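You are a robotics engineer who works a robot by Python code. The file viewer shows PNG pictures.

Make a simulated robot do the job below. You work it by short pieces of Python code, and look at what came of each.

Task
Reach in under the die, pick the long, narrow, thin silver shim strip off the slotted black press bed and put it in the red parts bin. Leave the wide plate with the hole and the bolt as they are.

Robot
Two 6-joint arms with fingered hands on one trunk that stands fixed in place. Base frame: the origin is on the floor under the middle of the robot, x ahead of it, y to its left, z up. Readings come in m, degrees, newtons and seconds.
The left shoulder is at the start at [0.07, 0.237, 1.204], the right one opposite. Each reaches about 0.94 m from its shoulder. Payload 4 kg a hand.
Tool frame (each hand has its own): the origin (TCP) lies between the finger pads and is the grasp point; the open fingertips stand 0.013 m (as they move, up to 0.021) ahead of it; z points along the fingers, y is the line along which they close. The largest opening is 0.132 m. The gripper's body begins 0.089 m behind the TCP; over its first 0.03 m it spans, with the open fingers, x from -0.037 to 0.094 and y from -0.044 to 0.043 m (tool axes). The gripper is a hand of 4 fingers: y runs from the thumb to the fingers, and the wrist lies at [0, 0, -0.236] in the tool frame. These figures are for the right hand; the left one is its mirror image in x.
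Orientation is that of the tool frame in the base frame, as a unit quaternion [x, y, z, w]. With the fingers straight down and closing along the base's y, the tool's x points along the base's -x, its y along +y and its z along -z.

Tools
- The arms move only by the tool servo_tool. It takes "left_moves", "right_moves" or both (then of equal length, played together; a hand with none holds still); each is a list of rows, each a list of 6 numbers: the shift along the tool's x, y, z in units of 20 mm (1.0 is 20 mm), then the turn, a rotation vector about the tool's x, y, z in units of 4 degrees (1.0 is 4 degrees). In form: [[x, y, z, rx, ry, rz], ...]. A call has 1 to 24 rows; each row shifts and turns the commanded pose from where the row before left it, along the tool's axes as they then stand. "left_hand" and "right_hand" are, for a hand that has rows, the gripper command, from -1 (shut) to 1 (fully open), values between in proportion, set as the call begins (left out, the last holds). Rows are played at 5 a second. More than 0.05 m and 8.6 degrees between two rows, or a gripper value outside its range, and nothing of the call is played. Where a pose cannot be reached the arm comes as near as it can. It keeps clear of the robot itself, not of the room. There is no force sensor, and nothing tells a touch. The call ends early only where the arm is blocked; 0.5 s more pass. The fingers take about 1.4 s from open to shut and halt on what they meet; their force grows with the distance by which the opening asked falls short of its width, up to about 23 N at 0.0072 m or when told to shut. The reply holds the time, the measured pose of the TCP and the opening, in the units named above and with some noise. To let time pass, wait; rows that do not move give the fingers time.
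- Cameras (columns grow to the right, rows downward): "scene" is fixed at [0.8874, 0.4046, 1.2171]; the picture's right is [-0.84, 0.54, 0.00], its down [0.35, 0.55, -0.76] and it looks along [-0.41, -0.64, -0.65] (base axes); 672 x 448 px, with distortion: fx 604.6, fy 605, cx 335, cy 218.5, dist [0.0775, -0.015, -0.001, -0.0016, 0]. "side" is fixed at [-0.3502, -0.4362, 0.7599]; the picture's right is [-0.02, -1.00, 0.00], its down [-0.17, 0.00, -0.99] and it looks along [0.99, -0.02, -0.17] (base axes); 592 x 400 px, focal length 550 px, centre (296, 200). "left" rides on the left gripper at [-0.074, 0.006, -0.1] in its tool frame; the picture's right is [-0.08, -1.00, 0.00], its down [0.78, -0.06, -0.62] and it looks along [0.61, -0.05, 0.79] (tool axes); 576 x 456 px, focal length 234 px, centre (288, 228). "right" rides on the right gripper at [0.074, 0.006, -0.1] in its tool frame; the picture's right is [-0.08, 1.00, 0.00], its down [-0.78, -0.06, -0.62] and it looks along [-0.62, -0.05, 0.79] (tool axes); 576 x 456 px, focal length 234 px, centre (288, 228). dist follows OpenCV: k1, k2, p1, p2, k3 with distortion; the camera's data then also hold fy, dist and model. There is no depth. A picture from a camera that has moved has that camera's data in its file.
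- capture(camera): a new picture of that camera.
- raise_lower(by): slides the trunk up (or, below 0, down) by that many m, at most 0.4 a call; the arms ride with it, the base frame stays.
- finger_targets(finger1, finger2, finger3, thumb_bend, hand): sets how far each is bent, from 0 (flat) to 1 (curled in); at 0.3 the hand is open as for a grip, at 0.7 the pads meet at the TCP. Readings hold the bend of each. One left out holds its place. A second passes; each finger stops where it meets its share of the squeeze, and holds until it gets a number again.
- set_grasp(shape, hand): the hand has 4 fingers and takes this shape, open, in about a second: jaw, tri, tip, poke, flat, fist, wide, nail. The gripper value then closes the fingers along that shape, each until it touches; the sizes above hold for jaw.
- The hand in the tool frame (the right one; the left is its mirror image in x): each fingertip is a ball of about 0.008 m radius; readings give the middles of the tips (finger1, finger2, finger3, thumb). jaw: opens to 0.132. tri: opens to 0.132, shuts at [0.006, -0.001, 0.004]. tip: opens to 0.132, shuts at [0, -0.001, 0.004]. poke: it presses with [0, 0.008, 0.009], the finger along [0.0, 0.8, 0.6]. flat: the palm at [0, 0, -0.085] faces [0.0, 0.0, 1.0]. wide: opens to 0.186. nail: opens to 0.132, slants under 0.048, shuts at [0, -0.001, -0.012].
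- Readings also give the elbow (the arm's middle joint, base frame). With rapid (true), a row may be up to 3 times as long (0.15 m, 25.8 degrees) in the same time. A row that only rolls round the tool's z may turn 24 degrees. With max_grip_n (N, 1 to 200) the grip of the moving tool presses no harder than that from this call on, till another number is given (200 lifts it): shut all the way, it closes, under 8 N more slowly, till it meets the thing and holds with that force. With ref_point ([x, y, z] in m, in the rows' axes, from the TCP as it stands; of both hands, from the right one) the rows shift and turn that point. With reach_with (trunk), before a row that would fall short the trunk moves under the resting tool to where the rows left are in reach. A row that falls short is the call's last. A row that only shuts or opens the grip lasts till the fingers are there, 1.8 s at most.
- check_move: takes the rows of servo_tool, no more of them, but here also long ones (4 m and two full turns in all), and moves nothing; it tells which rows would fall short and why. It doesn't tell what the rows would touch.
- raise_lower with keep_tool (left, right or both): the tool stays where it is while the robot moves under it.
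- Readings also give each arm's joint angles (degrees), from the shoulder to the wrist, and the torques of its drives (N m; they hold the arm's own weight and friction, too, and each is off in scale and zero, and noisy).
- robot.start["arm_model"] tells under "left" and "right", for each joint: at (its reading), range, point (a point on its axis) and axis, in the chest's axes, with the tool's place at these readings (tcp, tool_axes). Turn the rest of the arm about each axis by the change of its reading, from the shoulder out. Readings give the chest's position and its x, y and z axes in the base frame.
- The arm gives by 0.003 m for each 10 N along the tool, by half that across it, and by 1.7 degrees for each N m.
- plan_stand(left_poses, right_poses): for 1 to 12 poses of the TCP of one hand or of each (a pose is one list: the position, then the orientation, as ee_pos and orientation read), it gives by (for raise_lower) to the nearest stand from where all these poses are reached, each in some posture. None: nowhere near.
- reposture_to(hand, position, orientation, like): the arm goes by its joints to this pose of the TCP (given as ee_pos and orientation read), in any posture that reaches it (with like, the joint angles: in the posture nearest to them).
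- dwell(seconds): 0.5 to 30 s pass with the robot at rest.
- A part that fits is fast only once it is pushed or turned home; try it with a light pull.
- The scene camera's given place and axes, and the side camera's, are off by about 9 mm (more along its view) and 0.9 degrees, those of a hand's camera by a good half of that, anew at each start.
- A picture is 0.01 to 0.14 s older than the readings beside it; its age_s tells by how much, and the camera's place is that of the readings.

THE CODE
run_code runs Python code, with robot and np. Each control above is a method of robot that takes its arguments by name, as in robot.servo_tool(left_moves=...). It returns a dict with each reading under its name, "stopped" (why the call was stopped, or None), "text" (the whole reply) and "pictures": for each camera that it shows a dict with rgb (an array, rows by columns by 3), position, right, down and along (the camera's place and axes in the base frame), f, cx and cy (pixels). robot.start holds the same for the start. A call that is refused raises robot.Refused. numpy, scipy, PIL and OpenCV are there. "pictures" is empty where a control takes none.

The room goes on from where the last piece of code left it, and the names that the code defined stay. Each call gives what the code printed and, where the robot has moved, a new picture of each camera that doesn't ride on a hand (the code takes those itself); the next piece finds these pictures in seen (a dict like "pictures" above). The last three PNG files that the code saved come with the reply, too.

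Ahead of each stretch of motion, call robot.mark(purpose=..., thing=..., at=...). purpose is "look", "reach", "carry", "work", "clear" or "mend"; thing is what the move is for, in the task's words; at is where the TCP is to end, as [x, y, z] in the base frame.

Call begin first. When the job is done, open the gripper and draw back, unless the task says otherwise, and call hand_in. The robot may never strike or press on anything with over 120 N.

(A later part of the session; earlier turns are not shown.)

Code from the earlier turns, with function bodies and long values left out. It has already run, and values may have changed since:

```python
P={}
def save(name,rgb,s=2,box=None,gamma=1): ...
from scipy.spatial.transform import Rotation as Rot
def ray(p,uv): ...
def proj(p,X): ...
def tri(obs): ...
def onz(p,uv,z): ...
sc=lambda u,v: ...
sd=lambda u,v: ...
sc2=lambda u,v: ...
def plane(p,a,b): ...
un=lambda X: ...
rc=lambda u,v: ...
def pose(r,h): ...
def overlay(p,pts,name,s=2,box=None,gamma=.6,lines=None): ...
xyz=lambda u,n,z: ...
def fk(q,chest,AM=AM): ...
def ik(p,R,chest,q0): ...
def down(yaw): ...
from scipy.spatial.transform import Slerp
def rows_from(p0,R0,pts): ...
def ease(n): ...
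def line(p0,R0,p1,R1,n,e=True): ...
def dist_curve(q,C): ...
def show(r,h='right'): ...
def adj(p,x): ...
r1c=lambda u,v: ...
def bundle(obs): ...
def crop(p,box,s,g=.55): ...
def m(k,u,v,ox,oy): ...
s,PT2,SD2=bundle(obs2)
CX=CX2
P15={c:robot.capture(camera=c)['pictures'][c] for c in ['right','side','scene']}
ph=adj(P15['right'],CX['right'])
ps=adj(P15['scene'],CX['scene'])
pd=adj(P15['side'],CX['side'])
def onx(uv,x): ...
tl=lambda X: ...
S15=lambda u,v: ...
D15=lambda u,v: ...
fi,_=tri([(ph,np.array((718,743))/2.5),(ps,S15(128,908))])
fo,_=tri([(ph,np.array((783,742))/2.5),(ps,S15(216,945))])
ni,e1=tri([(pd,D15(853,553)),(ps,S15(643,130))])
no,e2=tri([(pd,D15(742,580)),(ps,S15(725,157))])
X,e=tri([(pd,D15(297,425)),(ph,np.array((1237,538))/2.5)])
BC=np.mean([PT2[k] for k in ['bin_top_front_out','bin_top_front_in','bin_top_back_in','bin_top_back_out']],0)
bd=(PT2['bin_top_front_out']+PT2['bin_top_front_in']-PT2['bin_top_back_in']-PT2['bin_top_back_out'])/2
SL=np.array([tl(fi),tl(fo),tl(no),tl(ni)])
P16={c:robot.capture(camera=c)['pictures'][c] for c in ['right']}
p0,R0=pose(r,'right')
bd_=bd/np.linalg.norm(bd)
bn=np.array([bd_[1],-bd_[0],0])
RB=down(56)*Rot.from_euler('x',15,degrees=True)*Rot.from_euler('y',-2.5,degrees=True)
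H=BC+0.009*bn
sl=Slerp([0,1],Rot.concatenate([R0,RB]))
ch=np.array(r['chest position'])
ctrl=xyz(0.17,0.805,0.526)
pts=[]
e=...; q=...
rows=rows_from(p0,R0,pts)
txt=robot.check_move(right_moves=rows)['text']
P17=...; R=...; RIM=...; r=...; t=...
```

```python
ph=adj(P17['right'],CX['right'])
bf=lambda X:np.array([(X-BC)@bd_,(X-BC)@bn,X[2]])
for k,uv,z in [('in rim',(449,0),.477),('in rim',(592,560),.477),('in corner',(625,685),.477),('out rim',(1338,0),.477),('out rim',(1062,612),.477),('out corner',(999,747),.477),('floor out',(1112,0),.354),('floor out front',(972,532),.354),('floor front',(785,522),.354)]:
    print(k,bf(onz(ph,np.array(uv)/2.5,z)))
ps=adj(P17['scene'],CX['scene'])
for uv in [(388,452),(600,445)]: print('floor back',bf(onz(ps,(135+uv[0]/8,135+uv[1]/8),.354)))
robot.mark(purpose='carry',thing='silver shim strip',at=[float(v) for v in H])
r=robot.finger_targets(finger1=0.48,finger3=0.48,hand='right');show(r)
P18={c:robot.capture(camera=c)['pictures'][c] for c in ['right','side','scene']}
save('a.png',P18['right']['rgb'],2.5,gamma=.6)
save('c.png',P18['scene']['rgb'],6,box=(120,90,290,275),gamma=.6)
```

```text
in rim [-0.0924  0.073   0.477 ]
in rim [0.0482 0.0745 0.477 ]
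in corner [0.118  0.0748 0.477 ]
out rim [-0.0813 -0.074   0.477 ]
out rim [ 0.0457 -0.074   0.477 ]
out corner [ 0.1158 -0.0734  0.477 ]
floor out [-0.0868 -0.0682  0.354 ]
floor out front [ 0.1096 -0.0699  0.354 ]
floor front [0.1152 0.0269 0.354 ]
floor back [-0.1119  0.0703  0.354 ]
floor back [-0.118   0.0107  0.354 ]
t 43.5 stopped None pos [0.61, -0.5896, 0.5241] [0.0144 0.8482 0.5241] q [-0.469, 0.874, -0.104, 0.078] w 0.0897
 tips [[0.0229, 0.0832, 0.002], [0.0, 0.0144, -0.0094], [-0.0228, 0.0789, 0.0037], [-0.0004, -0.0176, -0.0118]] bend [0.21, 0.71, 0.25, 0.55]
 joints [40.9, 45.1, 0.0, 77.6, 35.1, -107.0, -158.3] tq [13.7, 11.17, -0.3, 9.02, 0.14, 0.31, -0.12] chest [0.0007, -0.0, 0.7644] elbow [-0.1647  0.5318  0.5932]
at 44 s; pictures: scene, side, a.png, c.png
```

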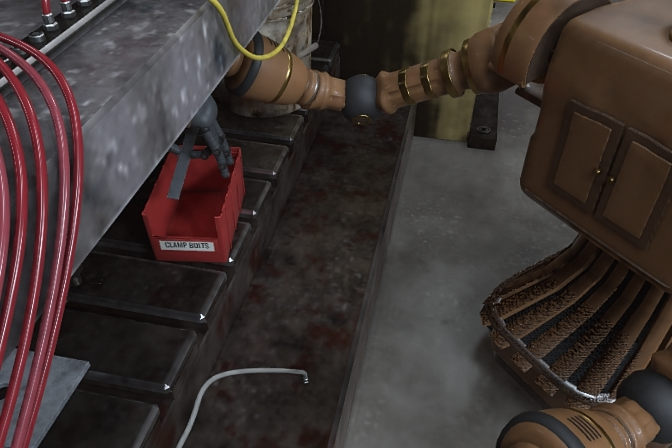

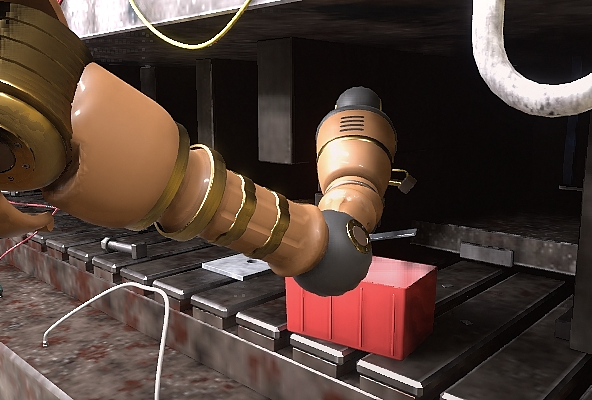

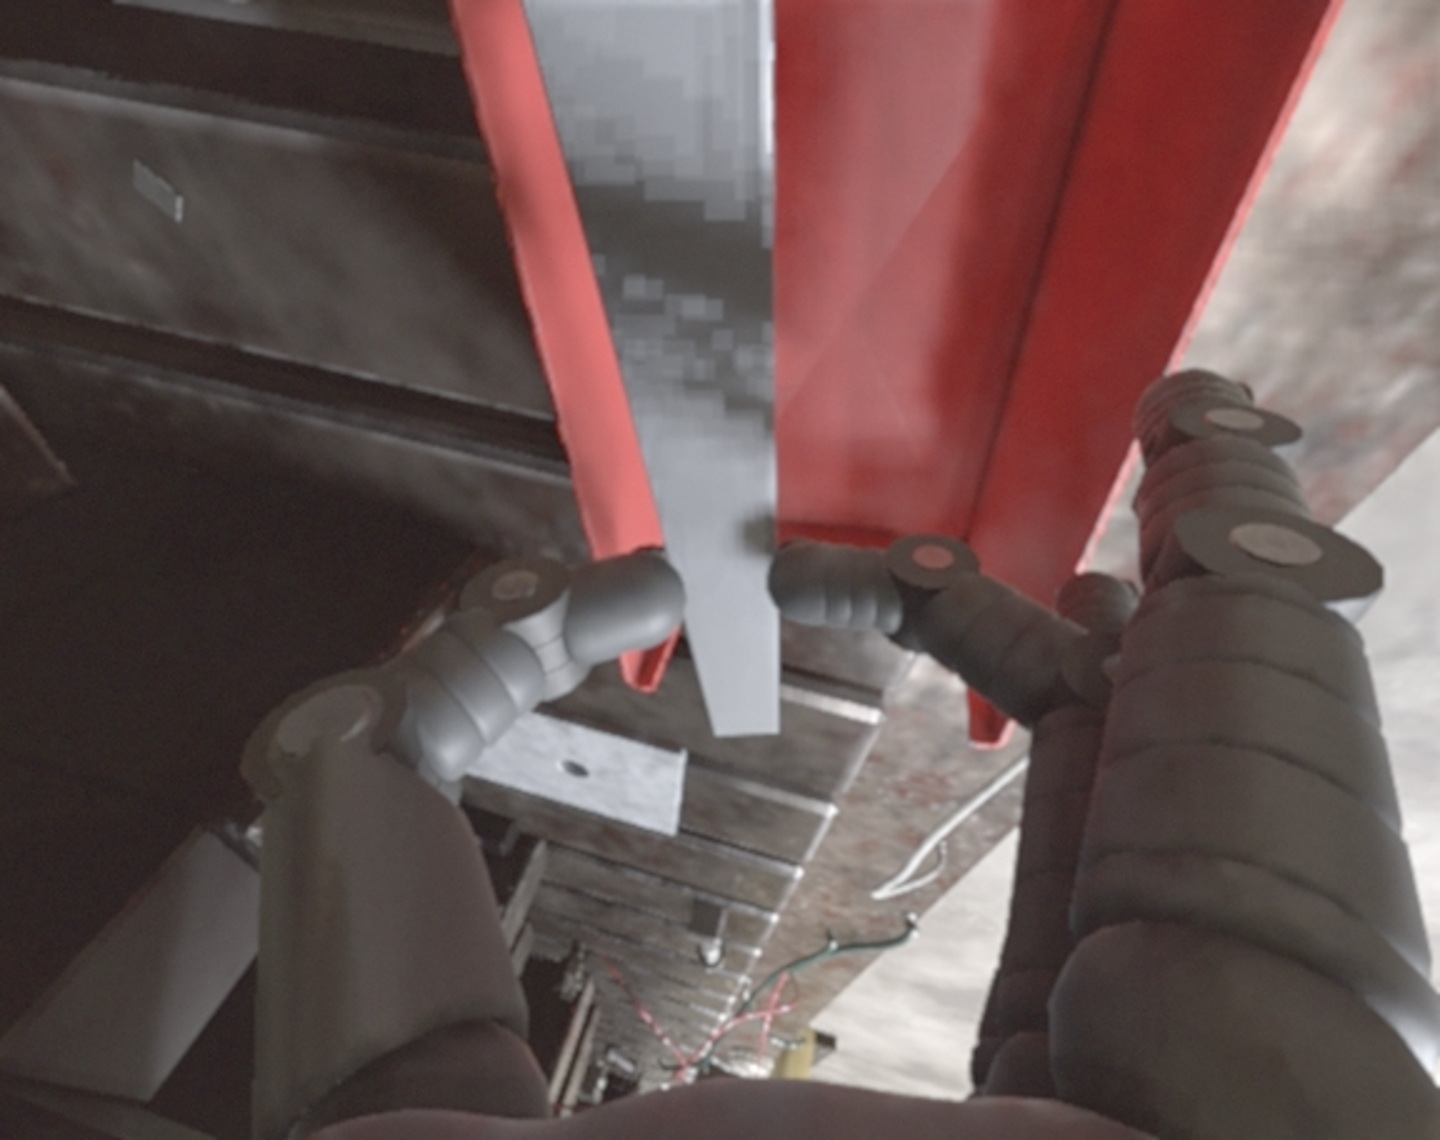

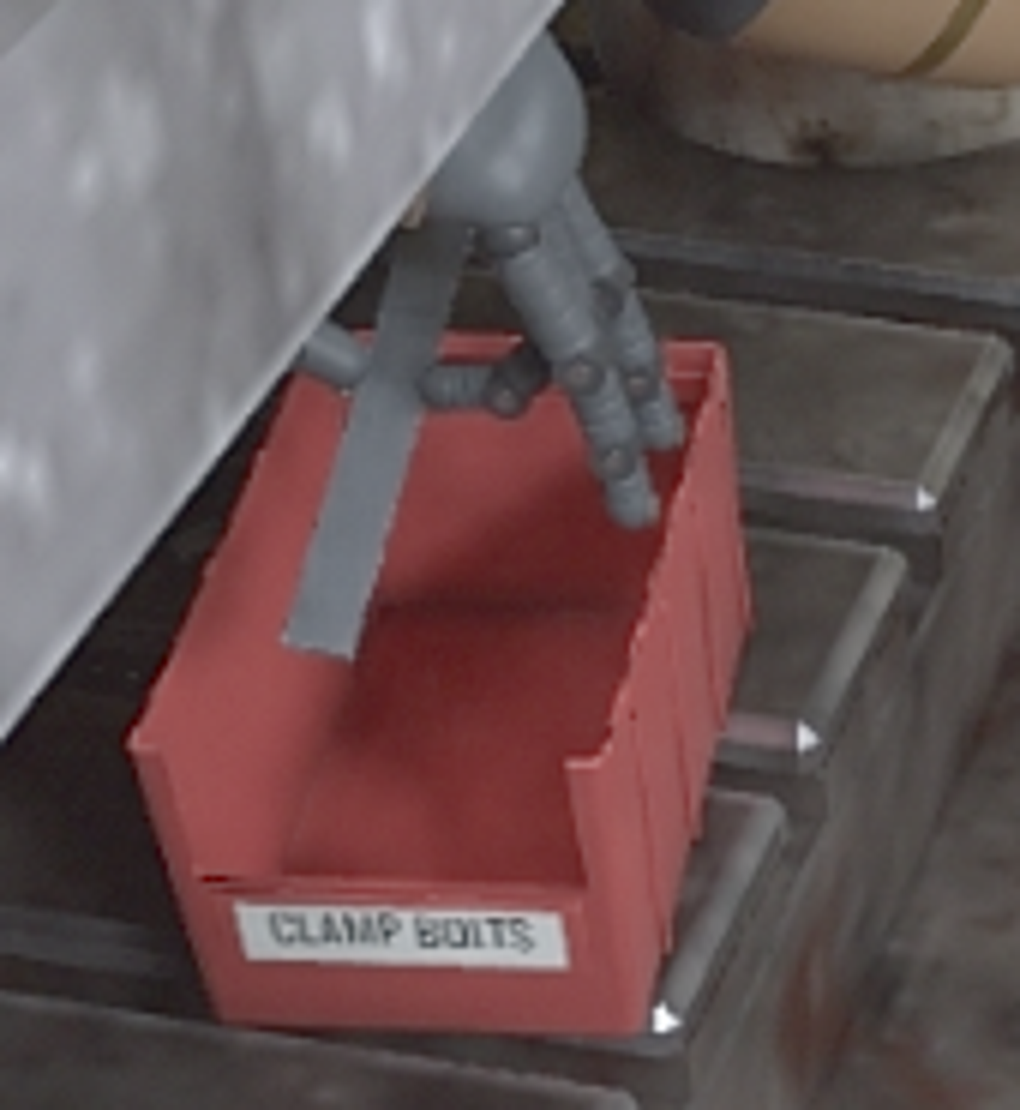

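```python
r=robot.dwell(seconds=1.0);show(r)
P18={c:robot.capture(camera=c)['pictures'][c] for c in ['right','side','scene']}
save('a.png',P18['right']['rgb'],2.5,gamma=.6)
save('c.png',P18['scene']['rgb'],8,box=(150,90,260,210),gamma=.6)
```

```text
t 44.5 stopped None pos [0.61, -0.5896, 0.5241] [0.0144 0.8482 0.5241] q [-0.469, 0.874, -0.104, 0.078] w 0.0889
 tips [[0.0234, 0.0822, 0.0033], [0.0, 0.0144, -0.0094], [-0.0226, 0.0768, 0.0045], [-0.0004, -0.0176, -0.0118]] bend [0.22, 0.71, 0.27, 0.55]
 joints [40.9, 45.1, 0.0, 77.6, 35.1, -107.0, -158.3] tq [13.29, 11.62, -0.43, 8.67, 0.07, 0.29, -0.17] chest [0.0007, -0.0, 0.7644] elbow [-0.1647  0.5318  0.5932]
at 45 s; pictures: scene, side, a.png, c.png
```

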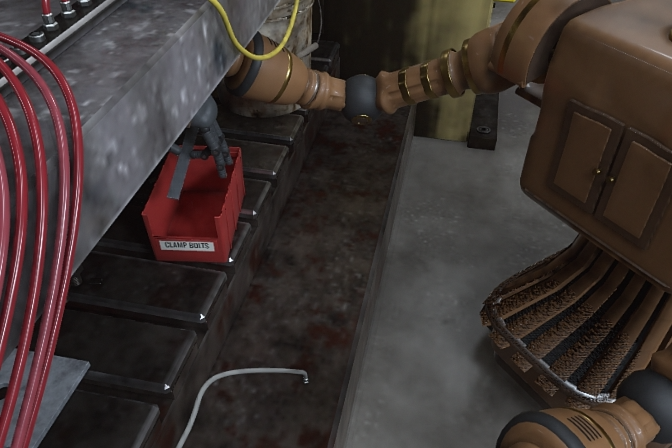

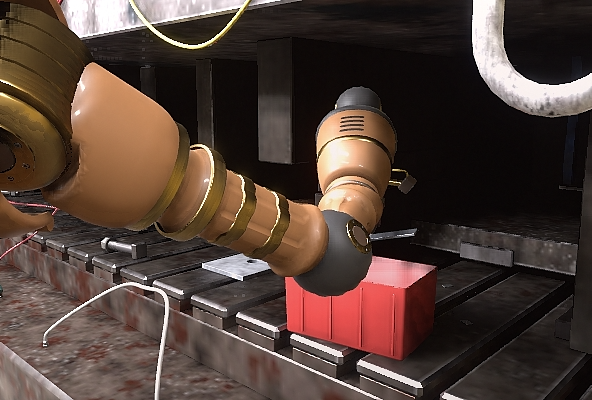

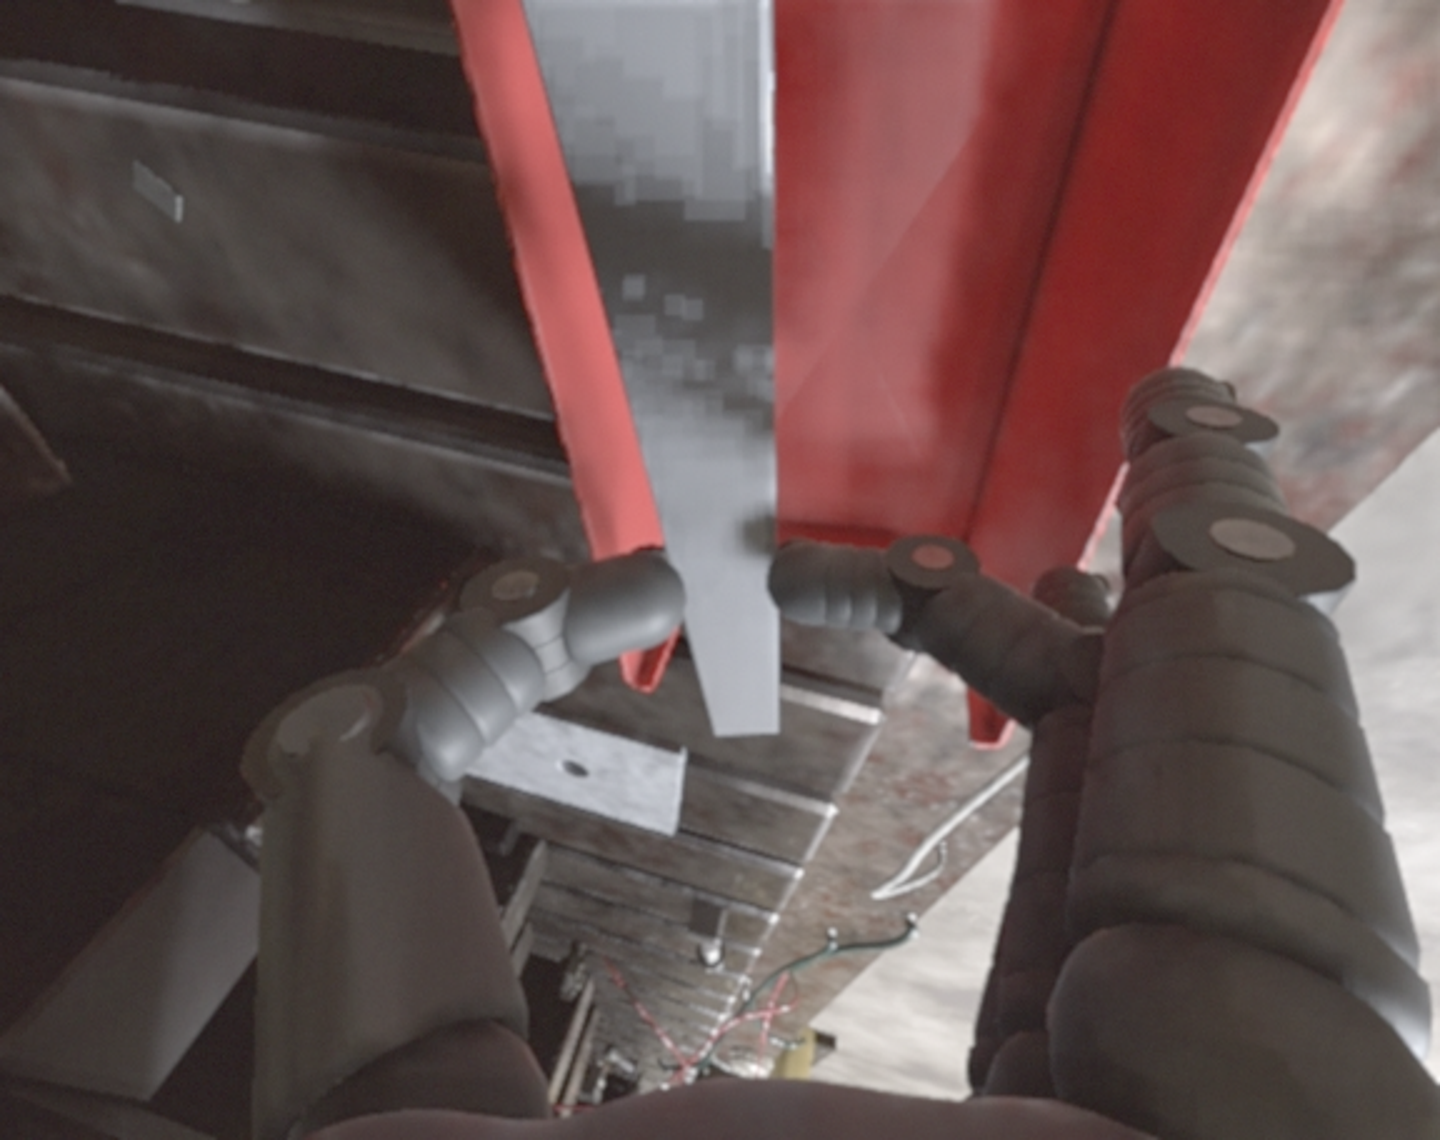

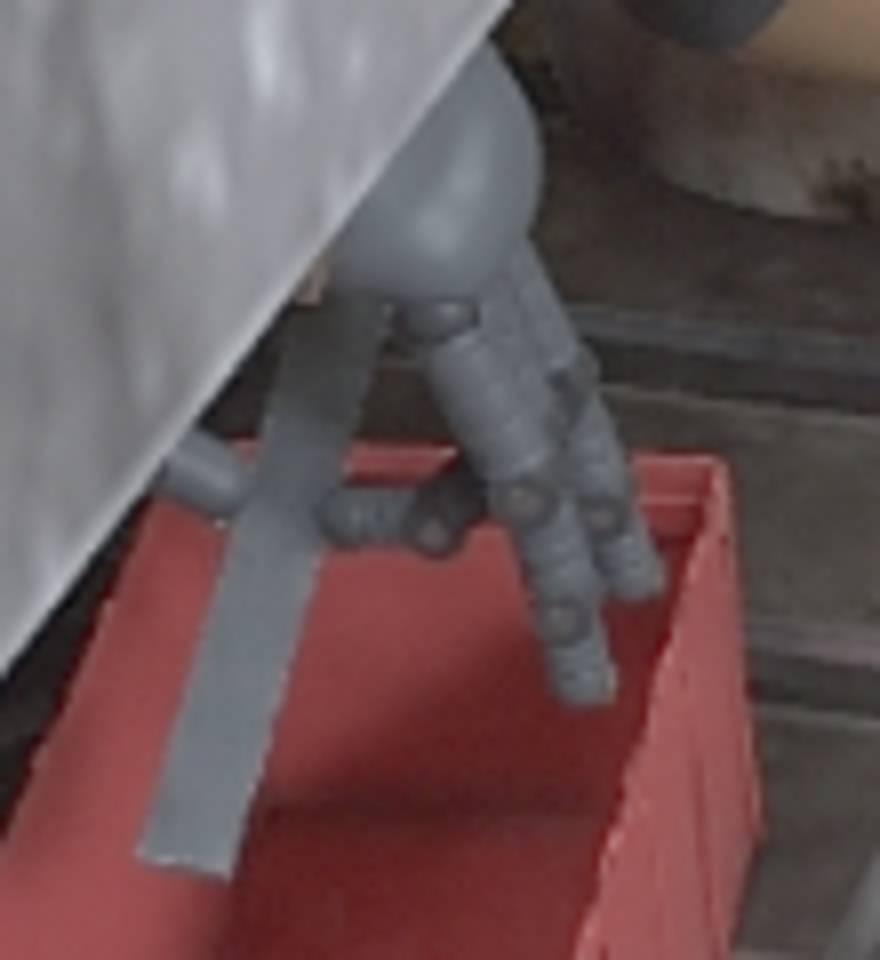

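```python
r=robot.finger_targets(finger1=0.5,finger3=0.5,hand='right');show(r)
P19={c:robot.capture(camera=c)['pictures'][c] for c in ['right','side','scene']}
save('a.png',P19['right']['rgb'],2.5,gamma=.6)
save('c.png',P19['scene']['rgb'],8,box=(150,90,260,210),gamma=.6)
```

```text
t 45.9 stopped None pos [0.6109, -0.588, 0.5246] [0.0162 0.8478 0.5246] q [-0.47, 0.873, -0.104, 0.078] w 0.0838
 tips [[0.0237, 0.0762, 0.0063], [0.0, 0.0144, -0.0094], [-0.0231, 0.0693, 0.0082], [-0.0004, -0.0176, -0.0118]] bend [0.26, 0.71, 0.33, 0.55]
 joints [41.1, 44.8, 0.0, 77.6, 34.8, -107.2, -158.4] tq [13.12, 11.94, -0.3, 9.34, 0.07, 0.35, -0.09] chest [0.0007, 0.0001, 0.7644] elbow [-0.1601  0.5319  0.5934]
at 46 s; pictures: scene, side, a.png, c.png
```

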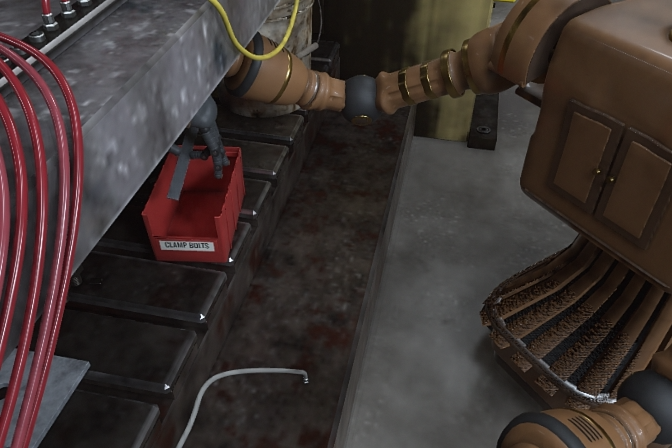

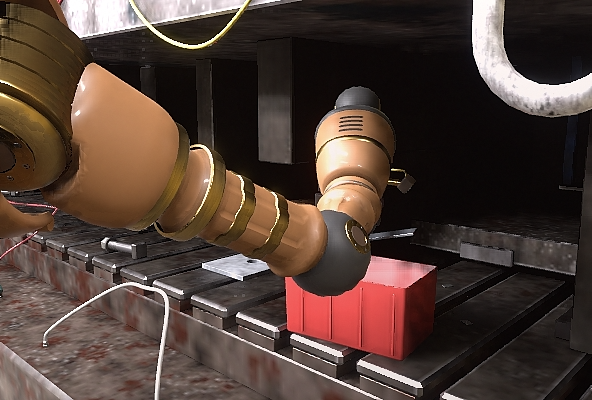

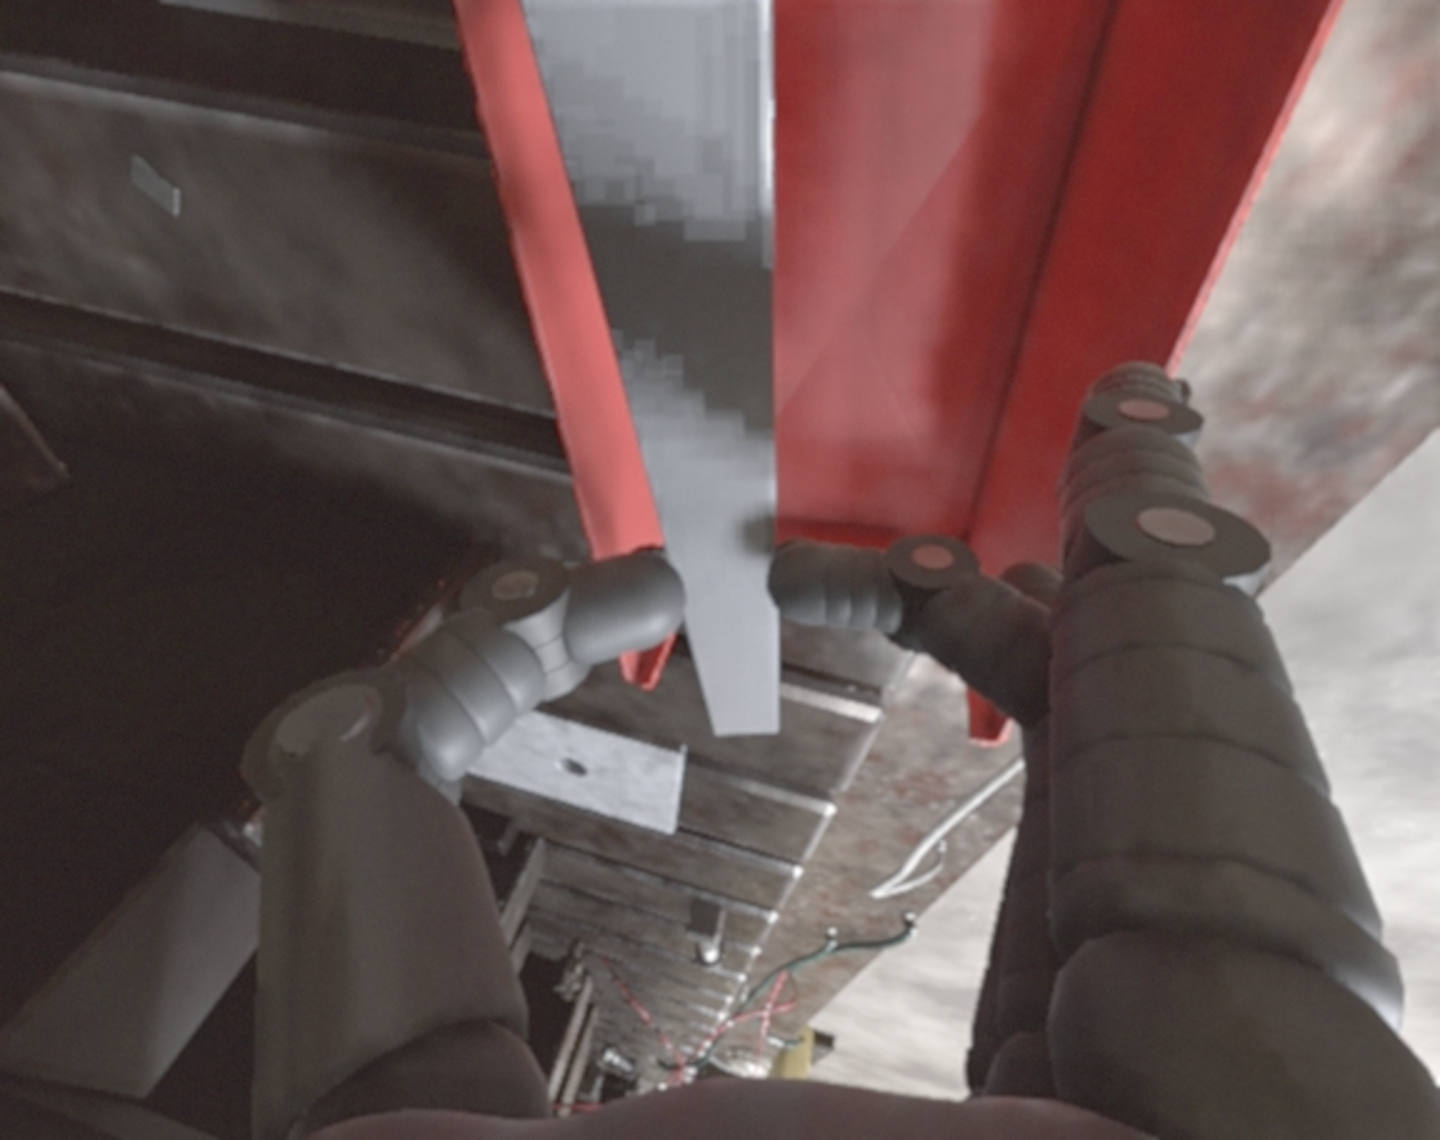

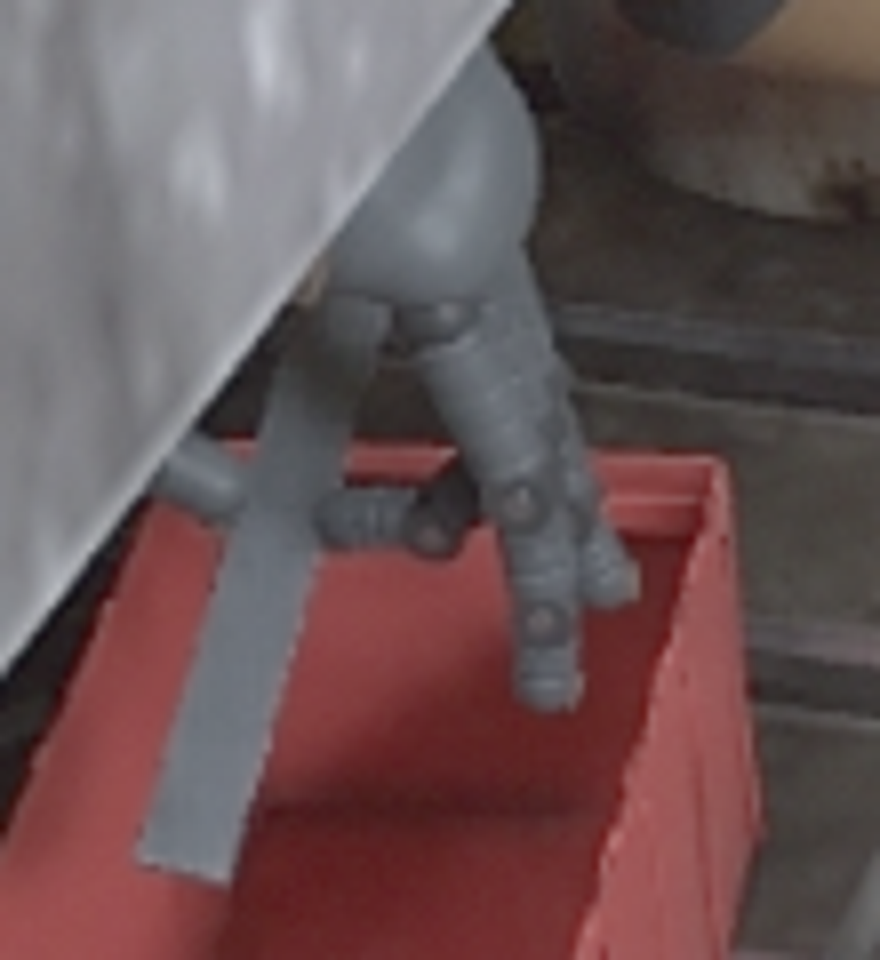

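```python
t,R=pose(r,'right')
ph=adj(P19['right'],CX['right']);ps=adj(P19['scene'],CX['scene'])
tl=lambda X:R.inv().apply(X-t)
fi,e1=tri([(ph,np.array((716,736))/2.5),(ps,(150+138/8,90+858/8))]);fo,e2=tri([(ph,np.array((779,733))/2.5),(ps,(150+228/8,90+880/8))])
print(tl(fi),tl(fo),e1,e2)
far=(tl(fi)+tl(fo))/2;piv=np.array([0,-0.002,-0.006]);u_=(far-piv)/np.linalg.norm(far-piv);near=far-0.2*u_
print('pitch in hand',np.degrees(np.arcsin(u_[2])),far,near)
RB2=down(55.5)*Rot.from_euler('x',18,degrees=True)*Rot.from_euler('y',4,degrees=True)
E=BC+0.013*bn+0.005*bd_;E[2]=0.399
parts={'far bottom':(far+[0,0,.004],0),'near':(near,0),'f1 tip':(r['right_fingertips'][0],.009),'f3 tip':(r['right_fingertips'][2],.009),'f1 dist':([.023,.066,-.017],.009),'f2 prox':([0,.052,-.048],.011),'thumb prox':([0,-.057,-.047],.012),'cam':([.094,.006,-.089],0),'cam2':([.094,.02,-.119],0),'body+':([0,.043,-.1],0),'body-':([0,-.044,-.1],0)}
for k,(v,rad) in parts.items(): print(k,bf(E+RB2.apply(np.array(v,float))),rad)
p0,R0=t,R
sl=Slerp([0,1],Rot.concatenate([R0,RB2]))
zs=[0.519,0.508,0.494,0.478,0.462,0.446,0.432,0.42,0.411,0.404,0.40]
pts=[]
for i,z in enumerate(zs):
    a=min(1,(i+1)/2);pts.append((np.r_[(p0+(E-p0)*a)[:2],z],sl(min(1,(i+1)/3))))
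for p,Rk in pts[:5]: print(bf(p),'f1',bf(p+Rk.apply(r['right_fingertips'][0])),'far',bf(p+Rk.apply(far)),'near',bf(p+Rk.apply(near)))
rows=rows_from(p0,R0,pts)
print(robot.check_move(right_moves=rows)['text'].split('\n')[0])
```

```text
[-0.0969 -0.0131  0.0262] [-0.0977  0.0082  0.0265] [0.0004 0.0004] [0.0001 0.0001]
pitch in hand 18.385343385500672 [-0.0973 -0.0024  0.0263] [ 0.0925 -0.0016 -0.0367]
far bottom [0.1001 0.0257 0.3645] 0
near [-0.0848  0.0022  0.4405] 0
f1 tip [-0.0198 -0.0578  0.371 ] 0.009
f3 tip [ 0.0268 -0.0501  0.3683] 0.009
f1 dist [-0.0175 -0.0553  0.3963] 0.009
f2 prox [ 0.0077 -0.0513  0.4285] 0.011
thumb prox [0.0087 0.0527 0.4612] 0.012
cam [-0.0829 -0.0212  0.4878] 0
cam2 [-0.0811 -0.0438  0.512 ] 0
body+ [ 0.0112 -0.0588  0.4806] 0
body- [0.0121 0.0239 0.5075] 0
[0.0024 0.0114 0.519 ] f1 [-0.0227 -0.0596  0.4921] far [0.0999 0.019  0.4946] near [-0.0904  0.0048  0.5545]
[0.005 0.013 0.508] f1 [-0.02   -0.0579  0.4806] far [0.1015 0.0225 0.4804] near [-0.0864  0.0043  0.5465]
[0.005 0.013 0.494] f1 [-0.0199 -0.0578  0.466 ] far [0.1003 0.0245 0.4633] near [-0.0849  0.0022  0.5355]
[0.005 0.013 0.478] f1 [-0.0199 -0.0578  0.45  ] far [0.1003 0.0245 0.4473] near [-0.0849  0.0022  0.5195]
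[0.005 0.013 0.462] f1 [-0.0198 -0.0578  0.434 ] far [0.1004 0.0245 0.4313] near [-0.0849  0.0022  0.5035]
every row is in reach
at 46 s; pictures: scene, side
```

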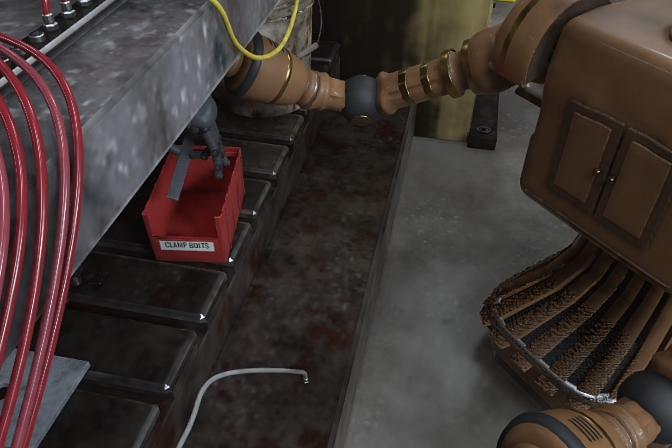

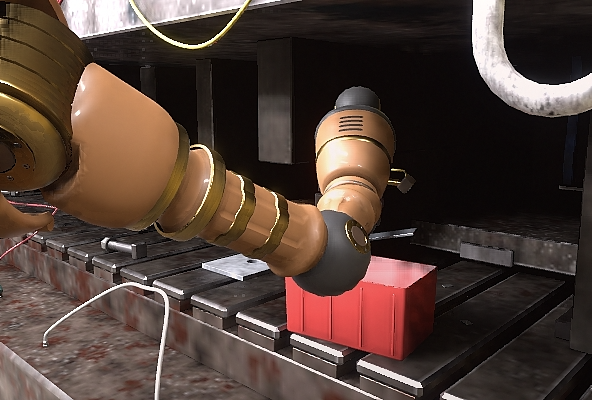

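```python
E=BC+0.0155*bn+0.003*bd_;E[2]=0.399
zs=[0.52,0.511,0.497,0.481,0.465,0.449,0.434,0.421,0.411,0.403,0.399]
pts=[(np.r_[(p0+(E-p0)*min(1,(i+1)/2))[:2],z],sl(min(1,(i+1)/3))) for i,z in enumerate(zs)]
robot.mark(purpose='carry',thing='silver shim strip',at=[float(v) for v in E])
r=robot.servo_tool(right_moves=rows_from(p0,R0,pts));show(r)
t,R=pose(r,'right');print(bf(t),[bf(t+R.apply(v)) for v in r['right_fingertips']])
P20={c:robot.capture(camera=c)['pictures'][c] for c in ['right','side','scene']}
save('a.png',P20['right']['rgb'],2.5,gamma=.6)
overlay(adj(P20['scene'],CX['scene']),RIM,'c.png',7,(125,115,275,275),gamma=.6)
```

```text
t 48.7 stopped None pos [0.6174, -0.59, 0.3982] [0.0194 0.8538 0.3982] q [-0.453, 0.877, -0.153, 0.044] w 0.0834
 tips [[0.0237, 0.0762, 0.0063], [0.0, 0.0144, -0.0094], [-0.0231, 0.0693, 0.0082], [-0.0004, -0.0174, -0.0113]] bend [0.26, 0.71, 0.33, 0.55]
 joints [31.1, 38.2, 0.0, 74.2, 23.0, -93.3, -157.0] tq [13.52, 11.67, -0.4, 9.49, -0.24, 0.31, -0.19] chest [0.0008, 0.0001, 0.7644] elbow [-0.1501  0.4959  0.5428]
[0.0019 0.0164 0.3982] [array([-0.0226, -0.0545,  0.3702]), array([ 0.0024, -0.0002,  0.4027]), array([ 0.024 , -0.0467,  0.3676]), array([0.0031, 0.0294, 0.4143])]
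at 49 s; pictures: scene, side, a.png, c.png
```

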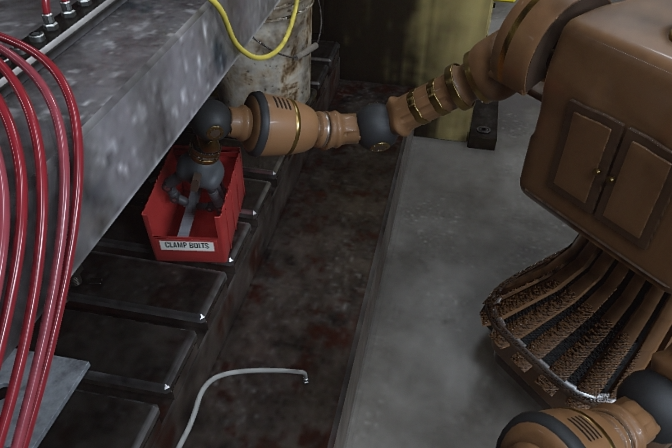

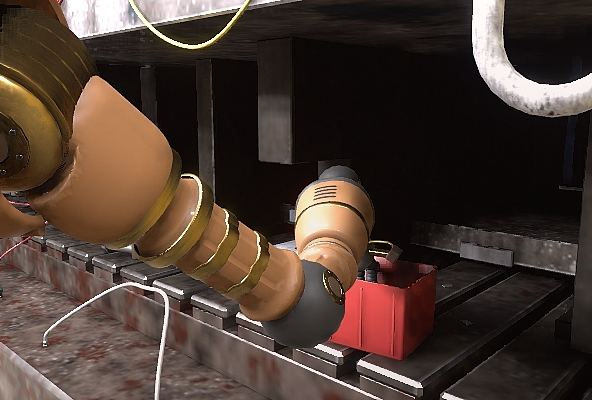

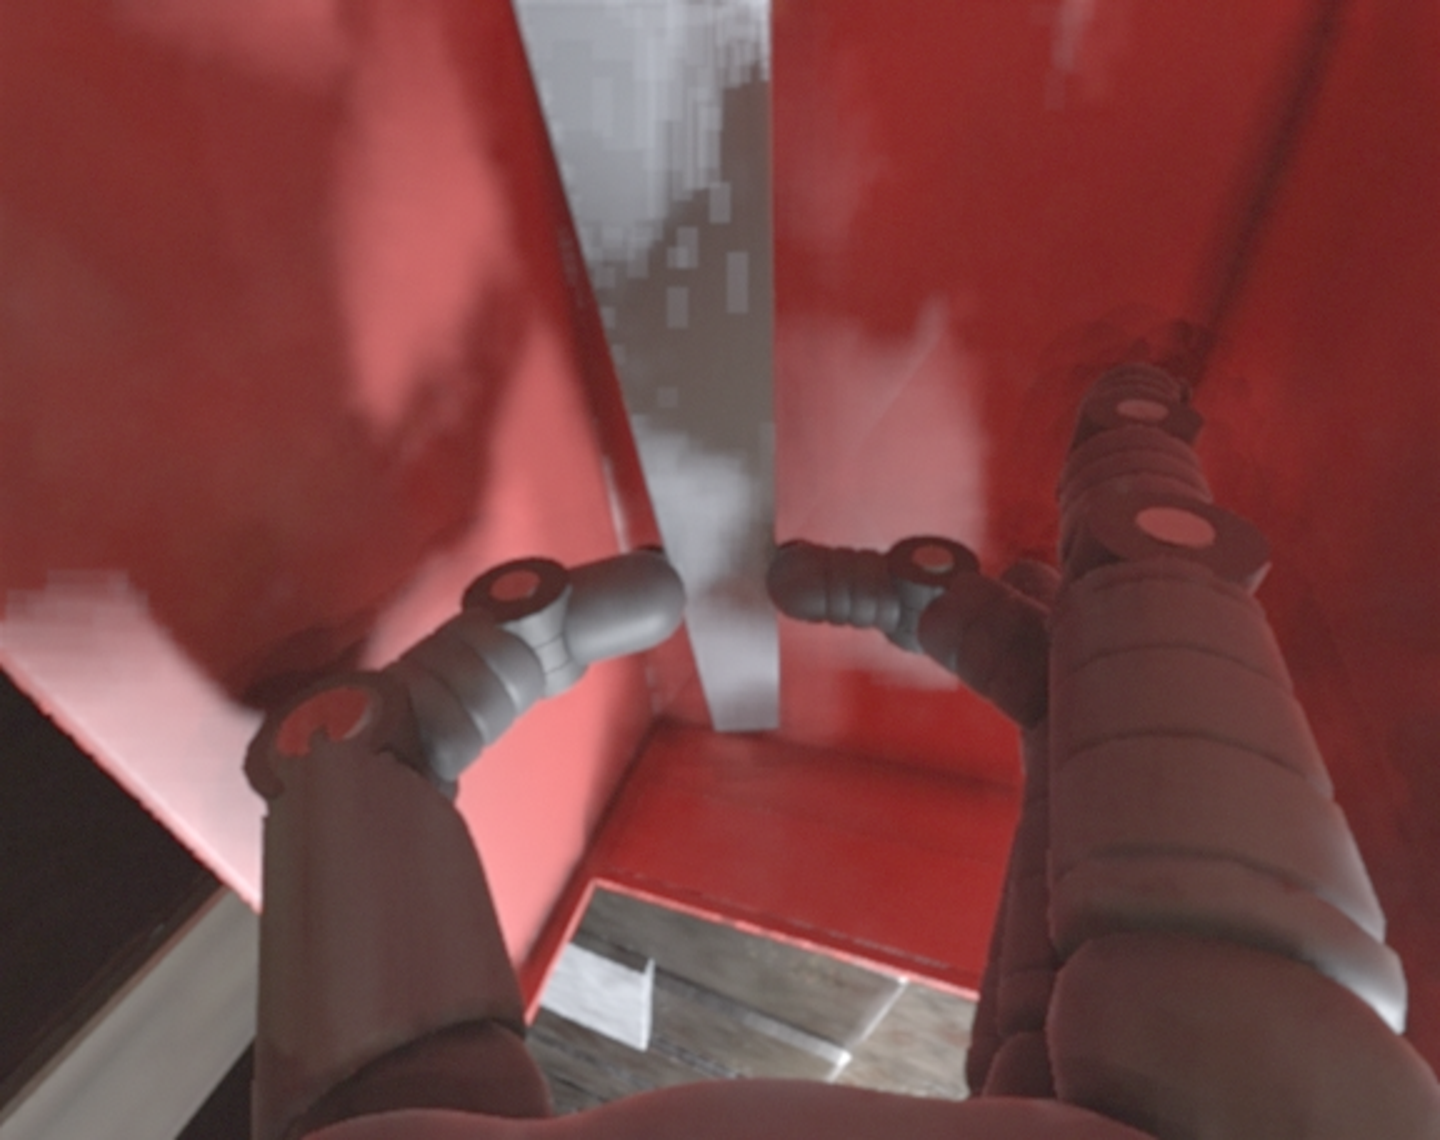

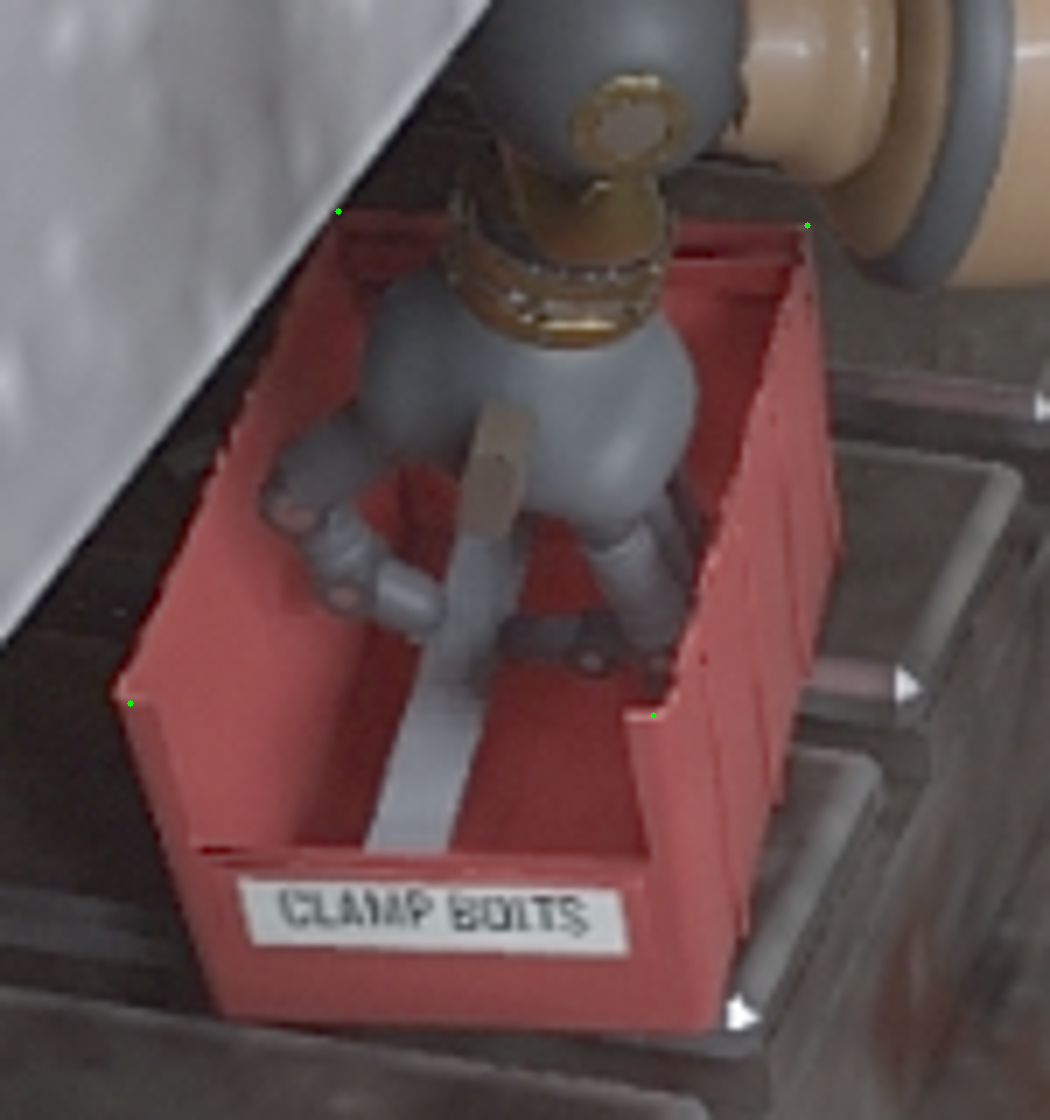

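```python
robot.mark(purpose='clear',thing='silver shim strip',at=[float(v) for v in E])
r=robot.finger_targets(finger2=0.48,hand='right');show(r)
P21={c:robot.capture(camera=c)['pictures'][c] for c in ['right','side','scene']}
save('a.png',P21['right']['rgb'],2,gamma=.6)
overlay(adj(P21['scene'],CX['scene']),RIM,'c.png',7,(125,115,275,275),gamma=.6)
```

```text
t 50.0 stopped None pos [0.6176, -0.588, 0.3986] [0.0209 0.8525 0.3986] q [-0.454, 0.876, -0.154, 0.043] w 0.0823
 tips [[0.0233, 0.0741, 0.0066], [0.0002, 0.0271, -0.0053], [-0.0225, 0.06, 0.0083], [0.0007, -0.0188, -0.0114]] bend [0.28, 0.61, 0.38, 0.51]
 joints [31.2, 38.2, 0.0, 74.3, 23.0, -93.4, -156.9] tq [12.29, 11.66, -0.14, 9.19, -0.02, 0.24, -0.19] chest [0.0006, 0.0001, 0.7644] elbow [-0.1501  0.4959  0.5428]
at 50 s; pictures: scene, side, a.png, c.png
```

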